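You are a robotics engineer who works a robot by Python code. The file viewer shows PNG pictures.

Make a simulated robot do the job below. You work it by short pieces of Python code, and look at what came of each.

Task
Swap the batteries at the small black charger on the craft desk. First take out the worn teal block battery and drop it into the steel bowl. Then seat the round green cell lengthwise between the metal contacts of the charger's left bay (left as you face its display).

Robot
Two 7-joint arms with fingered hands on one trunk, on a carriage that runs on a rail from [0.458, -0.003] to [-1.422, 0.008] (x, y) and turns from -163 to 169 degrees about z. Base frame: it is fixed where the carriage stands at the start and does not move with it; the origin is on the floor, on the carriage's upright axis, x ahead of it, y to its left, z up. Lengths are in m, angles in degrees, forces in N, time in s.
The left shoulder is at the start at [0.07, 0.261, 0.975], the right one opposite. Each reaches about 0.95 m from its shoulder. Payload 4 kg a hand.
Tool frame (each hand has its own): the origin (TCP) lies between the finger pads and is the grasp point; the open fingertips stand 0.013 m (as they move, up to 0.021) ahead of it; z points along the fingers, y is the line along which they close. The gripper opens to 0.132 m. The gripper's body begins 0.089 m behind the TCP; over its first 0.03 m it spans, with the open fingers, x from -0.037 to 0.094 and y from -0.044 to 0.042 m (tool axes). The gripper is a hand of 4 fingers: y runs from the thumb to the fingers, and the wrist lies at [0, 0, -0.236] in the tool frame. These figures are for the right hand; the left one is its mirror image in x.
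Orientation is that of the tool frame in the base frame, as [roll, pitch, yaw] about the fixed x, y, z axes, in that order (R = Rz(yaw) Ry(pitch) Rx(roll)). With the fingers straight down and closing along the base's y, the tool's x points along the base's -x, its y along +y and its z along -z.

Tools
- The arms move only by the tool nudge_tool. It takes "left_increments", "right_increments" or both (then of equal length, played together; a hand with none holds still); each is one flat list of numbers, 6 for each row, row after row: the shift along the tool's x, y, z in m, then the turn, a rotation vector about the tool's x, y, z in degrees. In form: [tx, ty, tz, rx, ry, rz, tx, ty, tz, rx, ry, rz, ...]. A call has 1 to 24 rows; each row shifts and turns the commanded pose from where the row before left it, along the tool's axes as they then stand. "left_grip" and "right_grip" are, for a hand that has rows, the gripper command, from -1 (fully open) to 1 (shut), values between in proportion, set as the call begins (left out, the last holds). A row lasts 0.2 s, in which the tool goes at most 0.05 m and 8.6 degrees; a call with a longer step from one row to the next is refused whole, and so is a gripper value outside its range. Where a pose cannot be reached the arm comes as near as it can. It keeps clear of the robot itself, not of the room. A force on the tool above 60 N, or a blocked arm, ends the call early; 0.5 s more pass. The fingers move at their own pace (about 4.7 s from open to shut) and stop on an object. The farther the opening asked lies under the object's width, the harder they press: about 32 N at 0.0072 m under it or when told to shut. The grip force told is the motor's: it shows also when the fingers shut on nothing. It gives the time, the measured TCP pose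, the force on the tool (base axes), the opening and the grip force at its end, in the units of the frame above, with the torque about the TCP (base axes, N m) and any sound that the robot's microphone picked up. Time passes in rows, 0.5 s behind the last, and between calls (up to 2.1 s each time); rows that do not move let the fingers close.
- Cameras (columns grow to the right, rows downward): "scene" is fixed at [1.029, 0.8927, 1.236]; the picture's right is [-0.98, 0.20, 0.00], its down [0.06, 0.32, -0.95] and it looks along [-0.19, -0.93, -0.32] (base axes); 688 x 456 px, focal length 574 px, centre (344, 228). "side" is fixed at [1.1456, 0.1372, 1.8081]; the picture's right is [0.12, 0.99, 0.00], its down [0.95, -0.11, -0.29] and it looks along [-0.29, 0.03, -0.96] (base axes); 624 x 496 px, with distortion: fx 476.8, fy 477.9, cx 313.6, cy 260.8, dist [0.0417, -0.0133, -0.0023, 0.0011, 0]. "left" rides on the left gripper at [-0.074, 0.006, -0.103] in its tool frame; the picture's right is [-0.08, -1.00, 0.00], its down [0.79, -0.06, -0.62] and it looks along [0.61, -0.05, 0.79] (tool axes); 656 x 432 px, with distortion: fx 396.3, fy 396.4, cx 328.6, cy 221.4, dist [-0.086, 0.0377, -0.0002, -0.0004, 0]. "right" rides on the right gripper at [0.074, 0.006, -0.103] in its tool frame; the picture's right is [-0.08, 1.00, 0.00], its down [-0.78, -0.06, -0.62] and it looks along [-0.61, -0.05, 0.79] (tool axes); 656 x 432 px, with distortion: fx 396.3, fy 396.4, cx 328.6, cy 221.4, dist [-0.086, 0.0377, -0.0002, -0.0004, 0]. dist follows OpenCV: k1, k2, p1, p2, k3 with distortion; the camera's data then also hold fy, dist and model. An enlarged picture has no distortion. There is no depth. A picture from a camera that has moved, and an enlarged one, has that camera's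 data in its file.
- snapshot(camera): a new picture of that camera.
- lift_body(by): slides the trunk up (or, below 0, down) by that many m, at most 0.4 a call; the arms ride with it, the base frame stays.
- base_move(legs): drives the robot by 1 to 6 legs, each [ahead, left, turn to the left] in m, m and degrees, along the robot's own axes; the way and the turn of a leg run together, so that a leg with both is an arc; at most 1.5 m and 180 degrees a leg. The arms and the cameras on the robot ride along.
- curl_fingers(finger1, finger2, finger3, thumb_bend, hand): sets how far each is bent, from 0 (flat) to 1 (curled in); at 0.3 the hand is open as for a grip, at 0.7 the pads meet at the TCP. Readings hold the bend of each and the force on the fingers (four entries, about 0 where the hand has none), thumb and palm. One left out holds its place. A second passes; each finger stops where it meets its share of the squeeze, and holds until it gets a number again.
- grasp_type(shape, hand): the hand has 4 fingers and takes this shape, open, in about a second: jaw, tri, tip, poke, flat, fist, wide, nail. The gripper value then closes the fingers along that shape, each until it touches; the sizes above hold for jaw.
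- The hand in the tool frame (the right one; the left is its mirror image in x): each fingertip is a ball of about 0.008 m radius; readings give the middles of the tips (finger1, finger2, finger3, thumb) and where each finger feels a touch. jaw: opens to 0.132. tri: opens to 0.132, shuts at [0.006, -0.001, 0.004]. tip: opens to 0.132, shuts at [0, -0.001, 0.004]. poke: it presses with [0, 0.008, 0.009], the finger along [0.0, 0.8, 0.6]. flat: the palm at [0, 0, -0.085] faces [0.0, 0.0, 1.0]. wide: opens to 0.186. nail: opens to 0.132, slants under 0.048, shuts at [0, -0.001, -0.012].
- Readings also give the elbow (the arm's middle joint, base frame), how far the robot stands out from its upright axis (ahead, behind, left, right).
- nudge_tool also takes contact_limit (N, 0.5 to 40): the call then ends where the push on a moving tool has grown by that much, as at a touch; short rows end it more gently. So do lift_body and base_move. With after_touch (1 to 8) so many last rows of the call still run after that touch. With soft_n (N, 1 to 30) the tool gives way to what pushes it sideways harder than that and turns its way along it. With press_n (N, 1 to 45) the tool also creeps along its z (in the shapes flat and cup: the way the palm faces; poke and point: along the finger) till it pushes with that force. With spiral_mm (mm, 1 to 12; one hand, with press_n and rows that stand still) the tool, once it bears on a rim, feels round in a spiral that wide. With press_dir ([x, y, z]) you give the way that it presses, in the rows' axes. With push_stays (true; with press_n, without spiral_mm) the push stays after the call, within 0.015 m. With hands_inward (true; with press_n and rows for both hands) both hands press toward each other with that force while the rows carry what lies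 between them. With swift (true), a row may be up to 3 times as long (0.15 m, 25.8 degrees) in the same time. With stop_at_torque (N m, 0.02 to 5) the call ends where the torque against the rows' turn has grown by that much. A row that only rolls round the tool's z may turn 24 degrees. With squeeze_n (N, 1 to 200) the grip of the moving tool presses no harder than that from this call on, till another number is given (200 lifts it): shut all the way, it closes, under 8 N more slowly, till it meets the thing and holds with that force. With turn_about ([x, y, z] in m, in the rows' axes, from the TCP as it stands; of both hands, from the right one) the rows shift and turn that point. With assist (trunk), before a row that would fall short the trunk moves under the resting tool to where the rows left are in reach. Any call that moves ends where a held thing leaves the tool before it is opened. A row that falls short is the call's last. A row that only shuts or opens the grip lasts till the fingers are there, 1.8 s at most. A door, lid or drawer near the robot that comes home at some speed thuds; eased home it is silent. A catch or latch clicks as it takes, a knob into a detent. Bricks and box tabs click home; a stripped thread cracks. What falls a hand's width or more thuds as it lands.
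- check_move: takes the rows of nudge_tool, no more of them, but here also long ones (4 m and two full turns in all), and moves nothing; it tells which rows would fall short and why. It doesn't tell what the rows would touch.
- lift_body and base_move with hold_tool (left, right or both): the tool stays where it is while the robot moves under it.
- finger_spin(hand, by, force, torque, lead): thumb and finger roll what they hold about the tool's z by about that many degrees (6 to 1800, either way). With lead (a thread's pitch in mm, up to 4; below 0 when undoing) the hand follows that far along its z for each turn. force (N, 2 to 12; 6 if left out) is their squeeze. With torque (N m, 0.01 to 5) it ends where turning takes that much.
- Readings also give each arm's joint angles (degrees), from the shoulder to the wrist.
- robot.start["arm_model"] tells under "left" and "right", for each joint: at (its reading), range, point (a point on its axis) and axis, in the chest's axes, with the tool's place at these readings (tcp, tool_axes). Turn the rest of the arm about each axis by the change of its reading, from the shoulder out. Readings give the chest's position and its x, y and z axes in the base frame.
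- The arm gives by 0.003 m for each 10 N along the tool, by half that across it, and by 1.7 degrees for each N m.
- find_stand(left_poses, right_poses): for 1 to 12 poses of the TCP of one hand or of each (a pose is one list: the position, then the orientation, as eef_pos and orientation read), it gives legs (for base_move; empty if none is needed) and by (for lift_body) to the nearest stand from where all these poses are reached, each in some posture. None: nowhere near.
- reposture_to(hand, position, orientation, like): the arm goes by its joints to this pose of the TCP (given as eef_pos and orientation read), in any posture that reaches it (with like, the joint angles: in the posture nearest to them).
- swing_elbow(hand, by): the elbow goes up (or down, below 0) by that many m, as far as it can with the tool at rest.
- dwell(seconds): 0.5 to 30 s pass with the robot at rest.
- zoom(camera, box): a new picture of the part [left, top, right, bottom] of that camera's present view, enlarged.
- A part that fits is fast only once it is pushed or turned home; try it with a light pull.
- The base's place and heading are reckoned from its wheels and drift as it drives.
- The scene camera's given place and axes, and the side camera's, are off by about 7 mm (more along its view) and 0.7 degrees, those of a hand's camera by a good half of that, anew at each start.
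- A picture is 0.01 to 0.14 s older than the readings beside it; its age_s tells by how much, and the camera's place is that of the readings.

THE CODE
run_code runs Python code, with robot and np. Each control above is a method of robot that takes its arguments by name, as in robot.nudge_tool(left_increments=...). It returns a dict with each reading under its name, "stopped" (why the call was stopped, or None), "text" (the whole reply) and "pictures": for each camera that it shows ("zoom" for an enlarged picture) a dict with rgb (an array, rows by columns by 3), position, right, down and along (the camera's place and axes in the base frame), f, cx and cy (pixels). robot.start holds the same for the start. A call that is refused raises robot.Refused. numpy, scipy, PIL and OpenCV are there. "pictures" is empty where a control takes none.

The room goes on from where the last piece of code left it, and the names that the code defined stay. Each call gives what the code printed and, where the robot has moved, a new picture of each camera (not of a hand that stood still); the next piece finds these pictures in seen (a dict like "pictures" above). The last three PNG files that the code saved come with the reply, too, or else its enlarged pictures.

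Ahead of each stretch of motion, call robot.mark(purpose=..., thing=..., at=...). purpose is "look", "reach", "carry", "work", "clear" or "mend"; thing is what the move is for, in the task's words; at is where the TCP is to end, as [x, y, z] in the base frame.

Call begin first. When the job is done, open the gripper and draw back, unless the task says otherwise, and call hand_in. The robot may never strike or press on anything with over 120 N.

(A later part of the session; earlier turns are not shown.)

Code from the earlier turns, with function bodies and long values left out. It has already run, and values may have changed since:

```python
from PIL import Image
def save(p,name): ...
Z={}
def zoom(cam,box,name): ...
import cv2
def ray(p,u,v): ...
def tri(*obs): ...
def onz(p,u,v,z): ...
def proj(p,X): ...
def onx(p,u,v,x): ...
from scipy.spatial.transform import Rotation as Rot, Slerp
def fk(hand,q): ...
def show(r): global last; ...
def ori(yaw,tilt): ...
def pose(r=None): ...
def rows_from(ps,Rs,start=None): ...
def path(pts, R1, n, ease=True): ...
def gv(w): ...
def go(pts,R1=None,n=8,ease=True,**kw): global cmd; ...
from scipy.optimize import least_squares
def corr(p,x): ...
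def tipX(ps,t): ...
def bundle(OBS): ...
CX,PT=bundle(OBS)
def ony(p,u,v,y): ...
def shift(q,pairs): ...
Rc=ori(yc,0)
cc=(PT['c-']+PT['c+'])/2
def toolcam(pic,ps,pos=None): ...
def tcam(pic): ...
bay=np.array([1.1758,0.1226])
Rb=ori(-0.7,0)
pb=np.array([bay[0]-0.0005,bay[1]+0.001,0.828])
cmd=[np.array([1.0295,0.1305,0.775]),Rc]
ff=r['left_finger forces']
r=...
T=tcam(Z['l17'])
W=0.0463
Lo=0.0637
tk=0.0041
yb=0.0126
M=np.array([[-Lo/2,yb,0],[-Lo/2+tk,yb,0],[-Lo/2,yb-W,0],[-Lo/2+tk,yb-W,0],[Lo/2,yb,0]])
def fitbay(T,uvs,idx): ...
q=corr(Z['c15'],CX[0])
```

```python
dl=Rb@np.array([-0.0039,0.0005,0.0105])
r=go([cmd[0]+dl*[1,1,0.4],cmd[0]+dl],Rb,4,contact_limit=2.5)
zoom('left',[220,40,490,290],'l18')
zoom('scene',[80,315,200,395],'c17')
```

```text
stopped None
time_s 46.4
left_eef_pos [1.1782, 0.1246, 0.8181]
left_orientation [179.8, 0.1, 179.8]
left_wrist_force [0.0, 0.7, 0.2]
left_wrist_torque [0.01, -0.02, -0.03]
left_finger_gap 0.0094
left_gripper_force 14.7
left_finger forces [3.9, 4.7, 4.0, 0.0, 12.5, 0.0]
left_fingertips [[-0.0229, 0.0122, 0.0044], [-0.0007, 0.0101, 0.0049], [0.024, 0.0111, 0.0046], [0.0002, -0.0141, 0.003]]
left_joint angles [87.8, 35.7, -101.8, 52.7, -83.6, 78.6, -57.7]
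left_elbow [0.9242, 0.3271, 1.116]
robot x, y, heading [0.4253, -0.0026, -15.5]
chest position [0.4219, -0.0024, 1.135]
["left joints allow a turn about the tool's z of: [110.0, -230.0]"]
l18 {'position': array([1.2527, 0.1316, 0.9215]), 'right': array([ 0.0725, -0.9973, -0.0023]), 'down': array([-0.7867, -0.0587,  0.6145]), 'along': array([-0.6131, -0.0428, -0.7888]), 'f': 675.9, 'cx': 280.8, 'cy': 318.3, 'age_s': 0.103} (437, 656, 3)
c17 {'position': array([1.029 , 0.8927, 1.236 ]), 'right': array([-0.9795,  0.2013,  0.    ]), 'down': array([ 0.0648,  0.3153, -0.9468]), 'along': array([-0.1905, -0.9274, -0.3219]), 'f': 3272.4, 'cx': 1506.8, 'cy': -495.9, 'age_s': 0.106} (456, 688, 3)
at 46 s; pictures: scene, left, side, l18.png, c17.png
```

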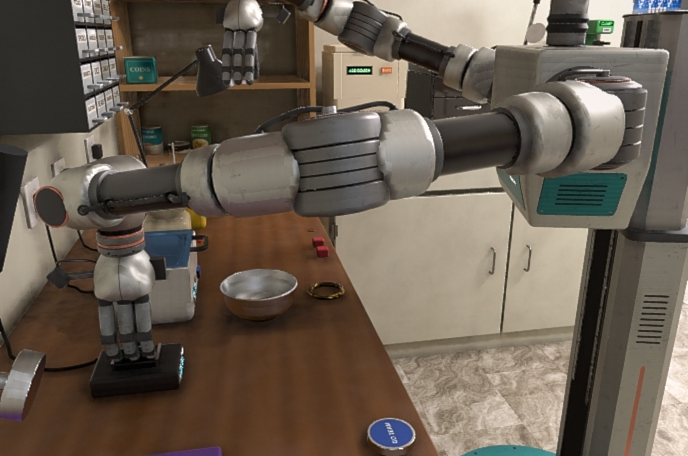

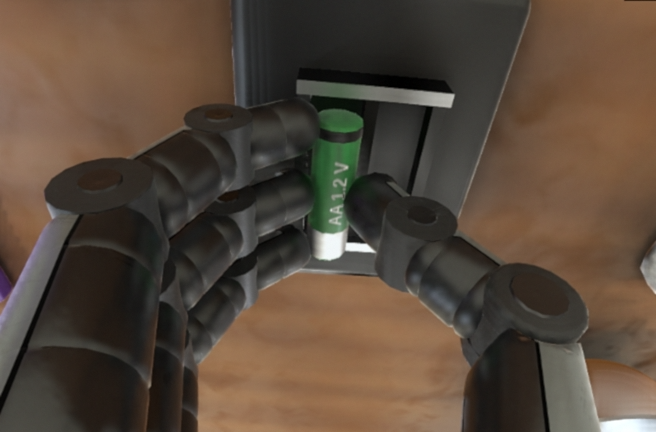

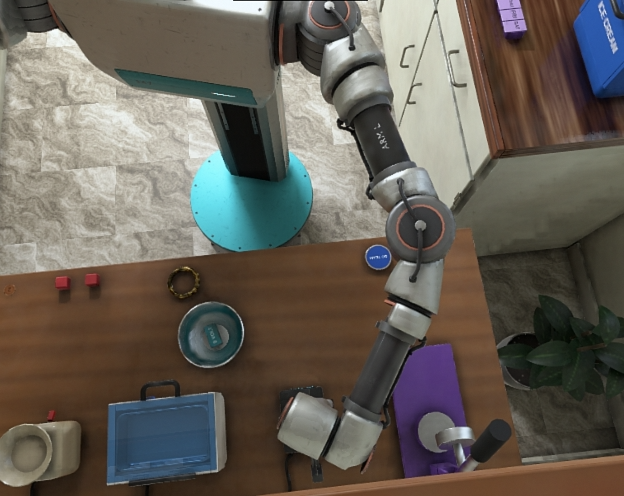

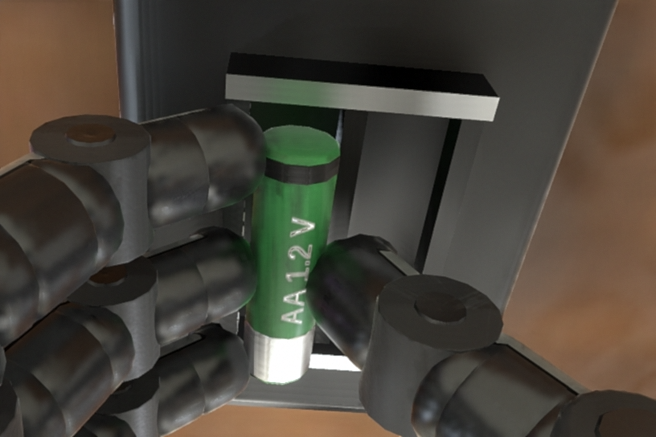

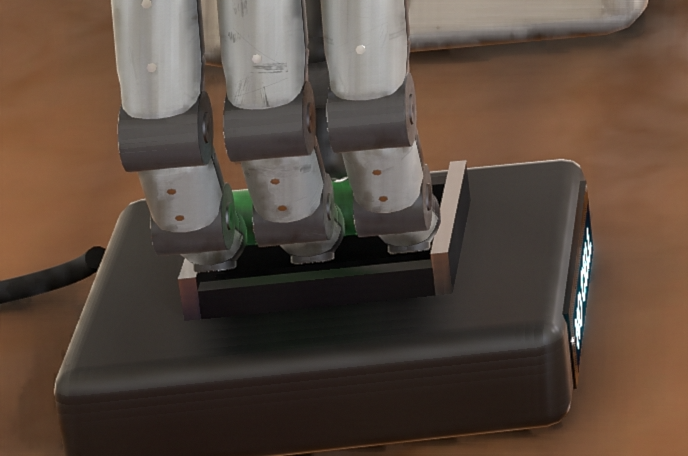

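```python
T=tcam(Z['l18'])
bx=fitbay(T,[(226,73),(225,99),(499,97),(494,121)],range(4))
print(onz(T,330,356,bx[2]),onz(T,330,370,bx[2]))
q=corr(Z['c17'],CX[0]);print([ony(q,*uv,0.1385) for uv in[(216,267),(312,259),(409,250)]])
off=np.array([bx[0]+0.0005,bx[1]+0.0019]);print(off)
if np.abs(off).max()<0.002:
    dl=Rb@np.array([0.6*off[0],0.6*off[1],0.010])
    r=go([cmd[0]+dl*[1,1,0.3],cmd[0]+dl],Rb,8,ease=False,contact_limit=2.0);print(r.get('left_touch'))
    zoom('left',[220,40,490,290],'l19')
    zoom('scene',[80,315,200,395],'c18')
```

```text
bay in tool [-0.0003 -0.0013  0.0161] 0.44 [-0.1  0.8  0.  -0.8  0.9  0.3 -0.9 -0.4]
[ 0.0282 -0.0138  0.0161] [ 0.0324 -0.0144  0.0161]
[array([1.1979, 0.1385, 0.8062]), array([1.1754, 0.1385, 0.8057]), array([1.1524, 0.1385, 0.8054])]
[0.0001914  0.00059865]
stopped stopped in row 7 (left hand): the force on the tool changed by as much as was asked; the commanded pose now lies on the row's line, as far along as the tool got
time_s 48.3
left_eef_pos [1.1796, 0.1257, 0.8132]
left_orientation [179.7, 0.1, 179.8]
left_wrist_force [0.9, 0.6, 0.5]
left_wrist_torque [0.04, 0.02, 0.0]
left_finger_gap 0.0094
left_gripper_force 14.9
left_finger forces [4.3, 5.1, 4.6, 0.0, 13.0, 0.0]
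left_fingertips [[-0.0235, 0.0111, 0.005], [-0.0007, 0.0101, 0.0049], [0.024, 0.0111, 0.0046], [0.0002, -0.0141, 0.003]]
left_joint angles [87.3, 35.5, -101.8, 52.2, -83.7, 78.2, -58.0]
left_elbow [0.9219, 0.3256, 1.116]
robot x, y, heading [0.4254, -0.0026, -15.5]
chest position [0.4218, -0.0023, 1.135]
["left joints allow a turn about the tool's z of: [110.0, -230.0]", "stopped in row 7 (left hand): the force on the tool changed by as much as was asked; the commanded pose now lies on the row's line, as far along as the tool got"]
[[-0.0244, 0.0063, 0.007], [-0.0002, 0.0059, 0.0058], [0.0231, 0.0056, 0.0072], [0.0002, -0.0078, 0.0042]]
l19 {'position': array([1.2546, 0.131 , 0.9165]), 'right': array([ 0.0729, -0.9973, -0.0032]), 'down': array([-0.7862, -0.0595,  0.615 ]), 'along': array([-0.6136, -0.0422, -0.7885]), 'f': 675.9, 'cx': 280.8, 'cy': 318.3, 'age_s': 0.121} (437, 656, 3)
c18 {'position': array([1.029 , 0.8927, 1.236 ]), 'right': array([-0.9795,  0.2013,  0.    ]), 'down': array([ 0.0648,  0.3153, -0.9468]), 'along': array([-0.1905, -0.9274, -0.3219]), 'f': 3272.4, 'cx': 1506.8, 'cy': -495.9, 'age_s': 0.123} (456, 688, 3)
at 48 s; pictures: scene, left, side, l19.png, c18.png
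```

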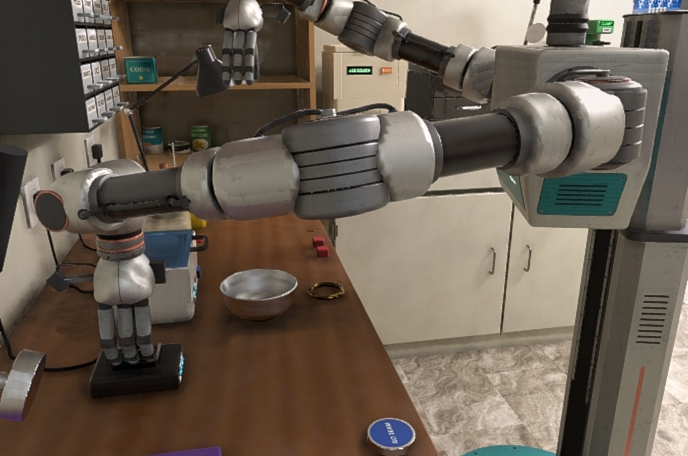

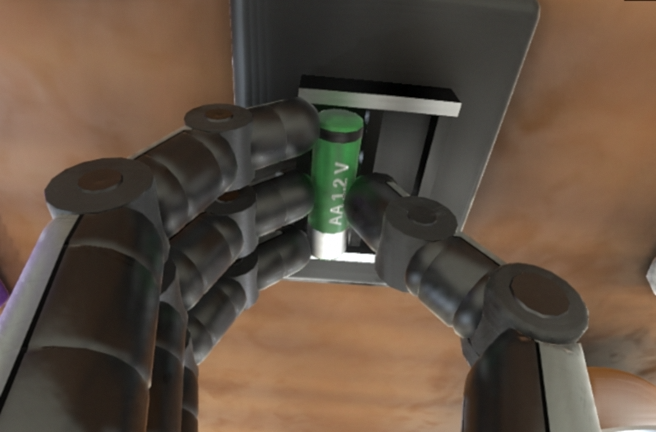

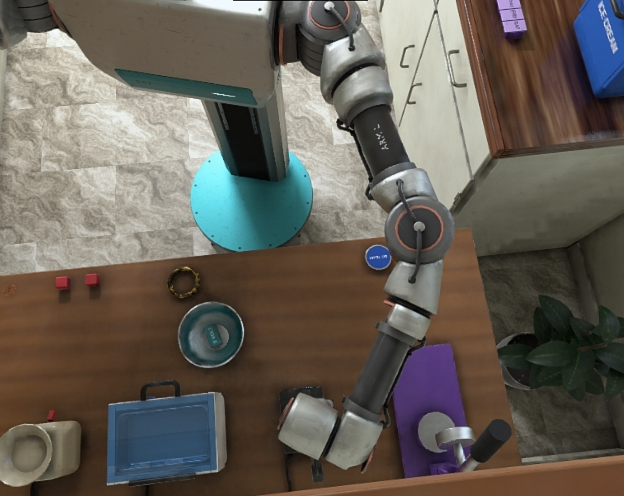

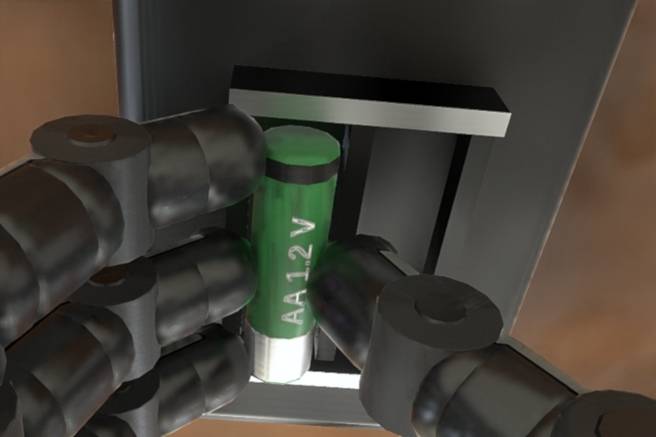

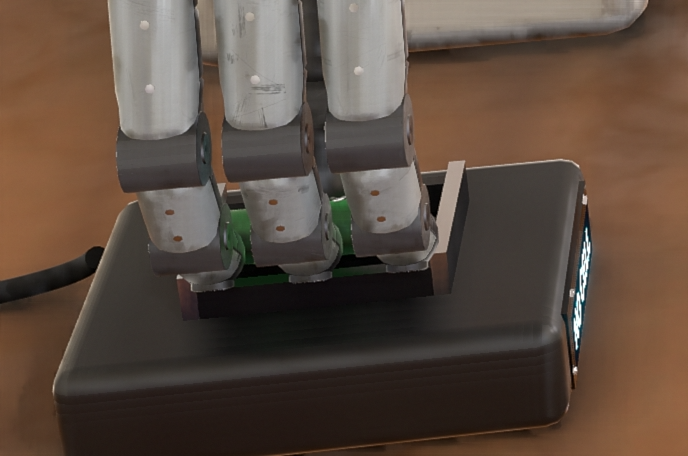

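```python
bx=fitbay(tcam(Z['l19']),[(229,88),(511,112),(505,137)],[0,2,3])
robot.mark(purpose='clear',thing='round green cell',at=[1.179,0.125,0.814])
r=robot.nudge_tool(left_increments=[0,0,-0.0005,0,0,0]+[0]*6,left_grip=gv(0.023));show(r)
zoom('left',[220,40,490,290],'l20')
zoom('scene',[80,315,200,395],'c19')
```

```text
bay in tool [ 0.0002 -0.002   0.0111] 0.58 [-0.   0.1  0.7  0.6 -0.7 -0.7]
stopped None
time_s 49.6
left_eef_pos [1.1787, 0.1248, 0.8118]
left_orientation [179.8, 0.1, 179.8]
left_wrist_force [-0.2, -0.1, -0.9]
left_wrist_torque [-0.01, 0.01, 0.01]
left_finger_gap 0.0215
left_gripper_force 0.1
left_finger forces [0.0, 0.1, 0.0, 0.0, 0.0, 0.0]
left_fingertips [[-0.0234, 0.0194, 0.0046], [0.0001, 0.0187, 0.006], [0.0234, 0.0199, 0.0056], [0.0002, -0.021, 0.004]]
left_joint angles [87.3, 35.4, -101.8, 52.2, -83.7, 78.2, -57.9]
left_elbow [0.9219, 0.3256, 1.116]
robot x, y, heading [0.4253, -0.0026, -15.5]
chest position [0.4219, -0.0024, 1.135]
["left joints allow a turn about the tool's z of: [110.0, -230.0]"]
l20 {'position': array([1.2537, 0.1294, 0.9173]), 'right': array([ 0.074 , -0.9972, -0.0028]), 'down': array([-0.7869, -0.0601,  0.6142]), 'along': array([-0.6127, -0.0432, -0.7892]), 'f': 675.9, 'cx': 280.8, 'cy': 318.3, 'age_s': 0.107} (437, 656, 3)
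c19 {'position': array([1.029 , 0.8927, 1.236 ]), 'right': array([-0.9795,  0.2013,  0.    ]), 'down': array([ 0.0648,  0.3153, -0.9468]), 'along': array([-0.1905, -0.9274, -0.3219]), 'f': 3272.4, 'cx': 1506.8, 'cy': -495.9, 'age_s': 0.11} (456, 688, 3)
at 50 s; pictures: scene, left, side, l20.png, c19.png
```

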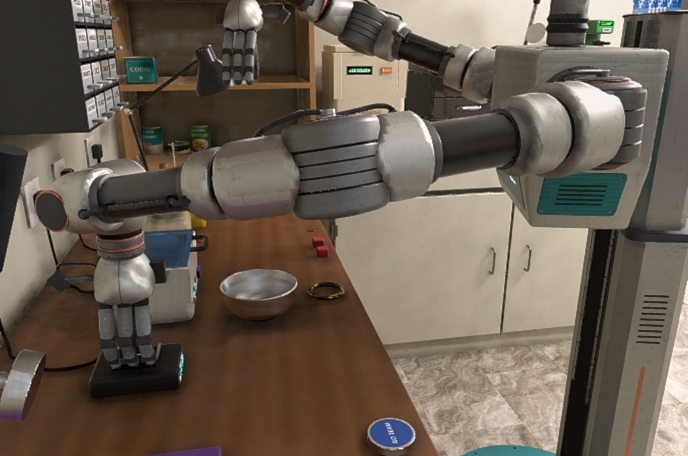

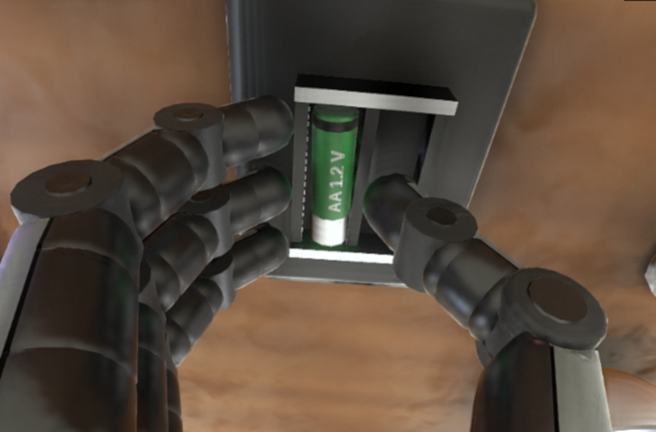

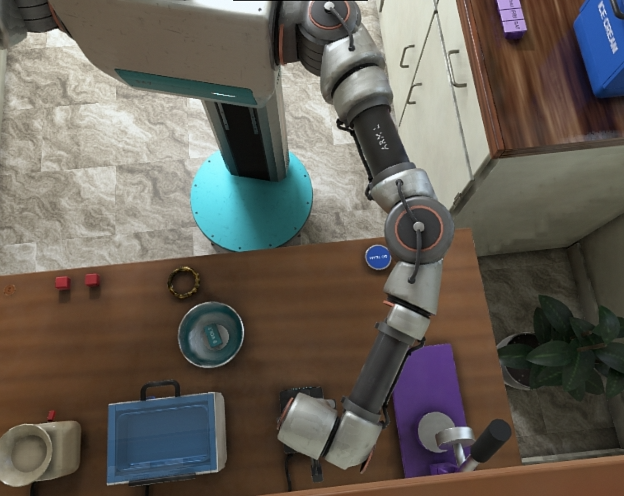

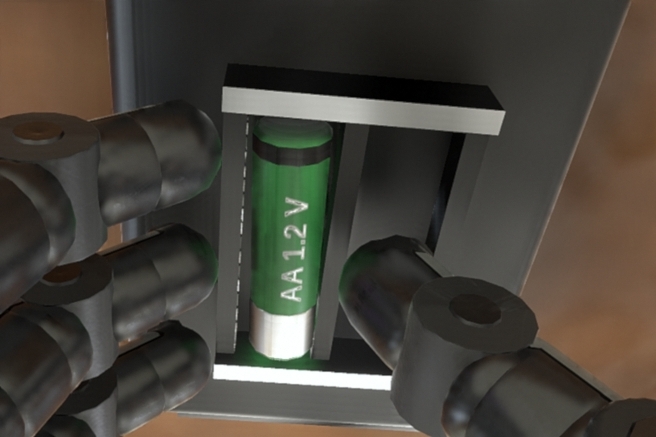

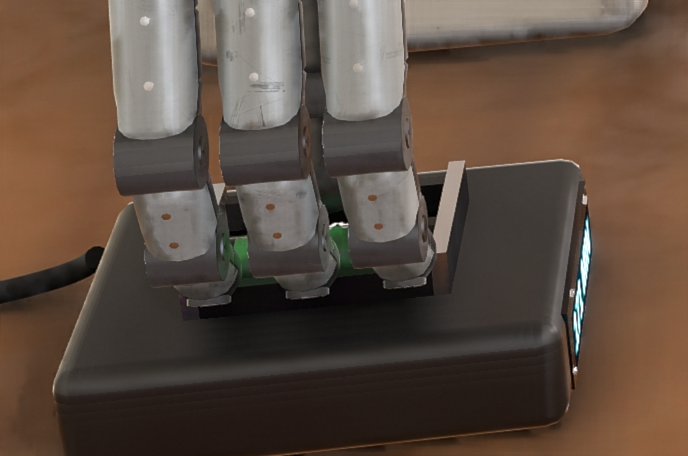

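```python
cmd=list(pose())
end=np.array([1.03,0.15,0.97])
robot.mark(purpose='clear',thing='round green cell',at=[float(x) for x in end])
r=go([cmd[0]+[0,0,0.018]],None,2,ease=False)
r=go([cmd[0]+[0,0,0.09],end],None,14,left_grip=-1)
zoom('side',[260,375,360,465],'s7')
zoom('scene',[70,325,200,410],'c20')
zoom('side',[160,290,260,375],'s8')
```

```text
stopped None
time_s 50.5
left_eef_pos [1.1791, 0.1254, 0.83]
left_orientation [179.8, 0.1, 179.9]
left_wrist_force [-0.1, 0.2, -0.1]
left_wrist_torque [-0.01, -0.04, -0.01]
left_finger_gap 0.0219
left_gripper_force 0.1
left_finger forces [0.0, 0.0, 0.0, 0.1, 0.1, 0.0]
left_fingertips [[-0.0234, 0.0194, 0.0046], [0.0001, 0.0187, 0.006], [0.0234, 0.0199, 0.0056], [0.0002, -0.021, 0.004]]
left_joint angles [88.8, 35.8, -101.5, 52.9, -83.6, 79.7, -57.7]
left_elbow [0.921, 0.3262, 1.1224]
robot x, y, heading [0.4253, -0.0026, -15.5]
chest position [0.422, -0.0024, 1.135]
["left joints allow a turn about the tool's z of: [110.0, -230.0]"]
stopped None
time_s 53.7
left_eef_pos [1.0308, 0.1519, 0.9715]
left_orientation [179.8, 0.3, 179.8]
left_wrist_force [0.0, -0.2, -0.2]
left_wrist_torque [-0.02, 0.02, 0.0]
left_finger_gap 0.1315
left_gripper_force 0.1
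left_finger forces [0.0, 0.1, 0.0, 0.1, 0.1, 0.1]
left_fingertips [[-0.0218, 0.074, 0.005], [0.0003, 0.0733, 0.0045], [0.0229, 0.0737, 0.0046], [0.0, -0.0763, 0.0031]]
left_joint angles [104.7, 54.4, -99.5, 93.5, -81.7, 92.0, -35.7]
left_elbow [0.8646, 0.4389, 1.1892]
robot x, y, heading [0.4253, -0.0026, -15.5]
chest position [0.4218, -0.0022, 1.1348]
["left joints allow a turn about the tool's z of: [130.0, -210.0]"]
s7 {'position': array([1.1456, 0.1372, 1.8081]), 'right': array([0.1177, 0.9931, 0.    ]), 'down': array([ 0.951 , -0.1127, -0.2878]), 'along': array([-0.2858,  0.0339, -0.9577]), 'f': 2659.6, 'cx': 332.3, 'cy': -635.1, 'age_s': 0.125} (497, 624, 3)
c20 {'position': array([1.029 , 0.8927, 1.236 ]), 'right': array([-0.9795,  0.2013,  0.    ]), 'down': array([ 0.0648,  0.3153, -0.9468]), 'along': array([-0.1905, -0.9274, -0.3219]), 'f': 3038.4, 'cx': 1450.1, 'cy': -510.3, 'age_s': 0.122} (456, 688, 3)
s8 {'position': array([1.1456, 0.1372, 1.8081]), 'right': array([0.1177, 0.9931, 0.    ]), 'down': array([ 0.951 , -0.1127, -0.2878]), 'along': array([-0.2858,  0.0339, -0.9577]), 'f': 2796.3, 'cx': 918.1, 'cy': -171.1, 'age_s': 0.125} (497, 624, 3)
at 54 s; pictures: scene, left, side, s7.png, c20.png, s8.png
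```

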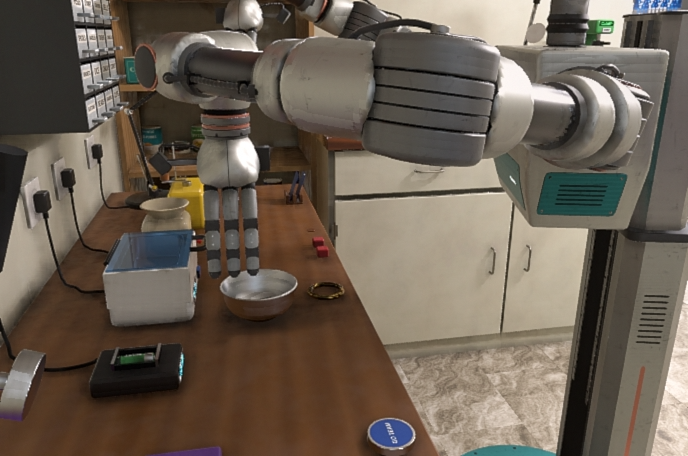

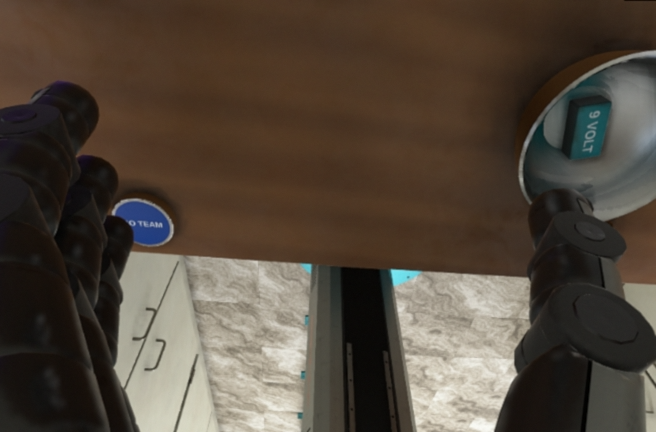

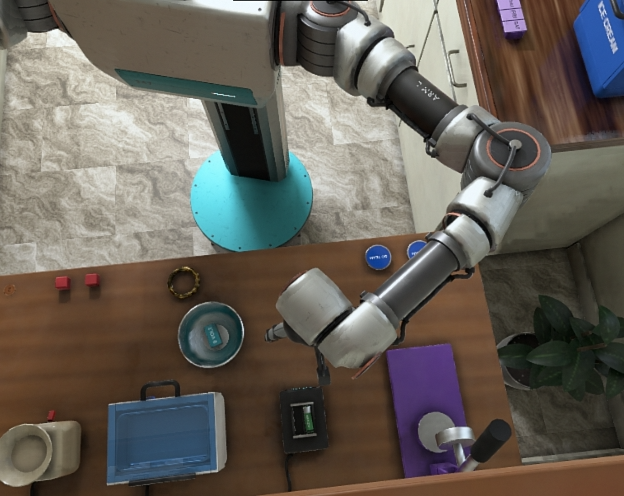

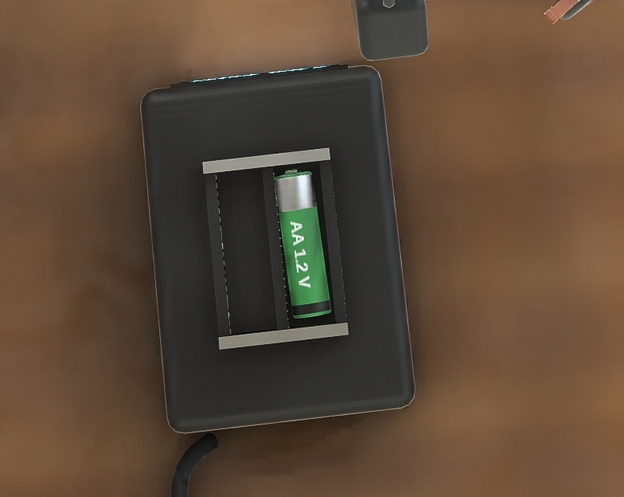

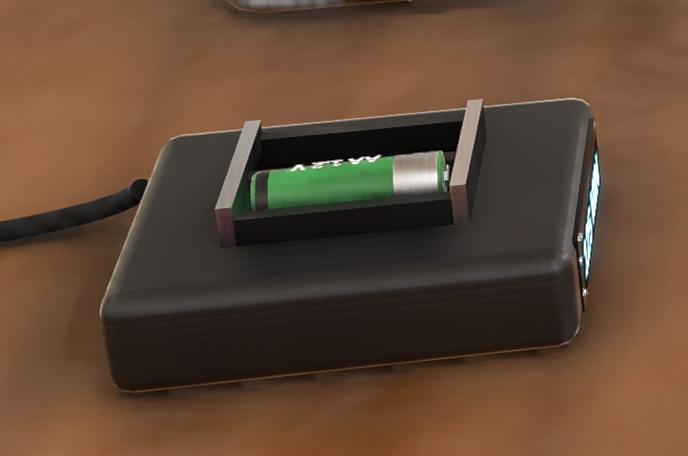

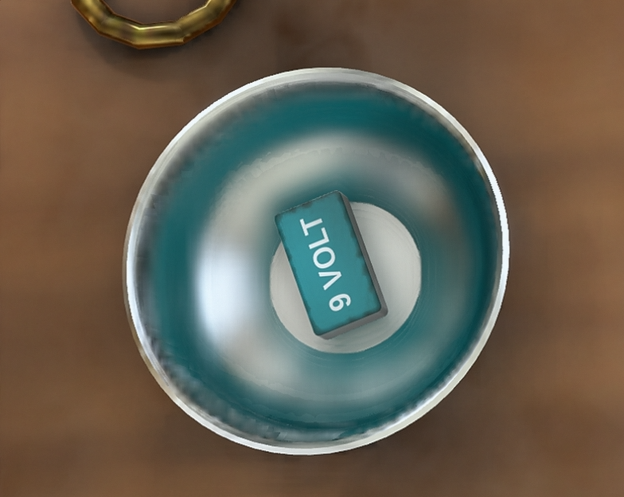

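```python
a,b=corr(Z['s7'],CX[1]),corr(Z['c20'],CX[0])
print(tri((a,293,176),(b,440,174)),tri((a,312,313),(b,256,194)))
pz=robot.zoom(camera='scene',box=[150,345,215,388])['pictures']['zoom']
im=np.asarray(pz['rgb']).astype(np.uint8)
c0=Z['c20']
def cv_(u,v):return [(u-c0['cx'])/c0['f']*pz['f']+pz['cx'],(v-c0['cy'])/c0['f']*pz['f']+pz['cy']]
H=cv2.getPerspectiveTransform(np.float32([cv_(580,232),cv_(596,118),cv_(602,192),cv_(586,312)]),np.float32([[40,40],[648,40],[648,260],[40,260]]))
Image.fromarray(np.vstack([im,cv2.warpPerspective(im,H,(688,300))])).save('disp.png')
```

```text
(array([1.1524, 0.1211, 0.7978]), [0.0002, 0.0002]) (array([1.1998, 0.1224, 0.7982]), [0.0003, 0.0003])
at 54 s; pictures: disp.png
```

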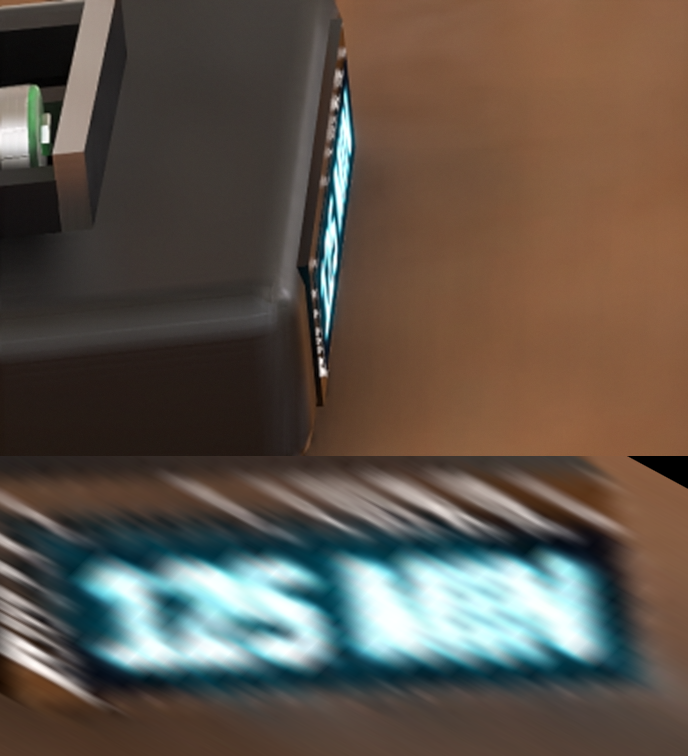

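Request:
hand_in()

```text
Handed in.
```

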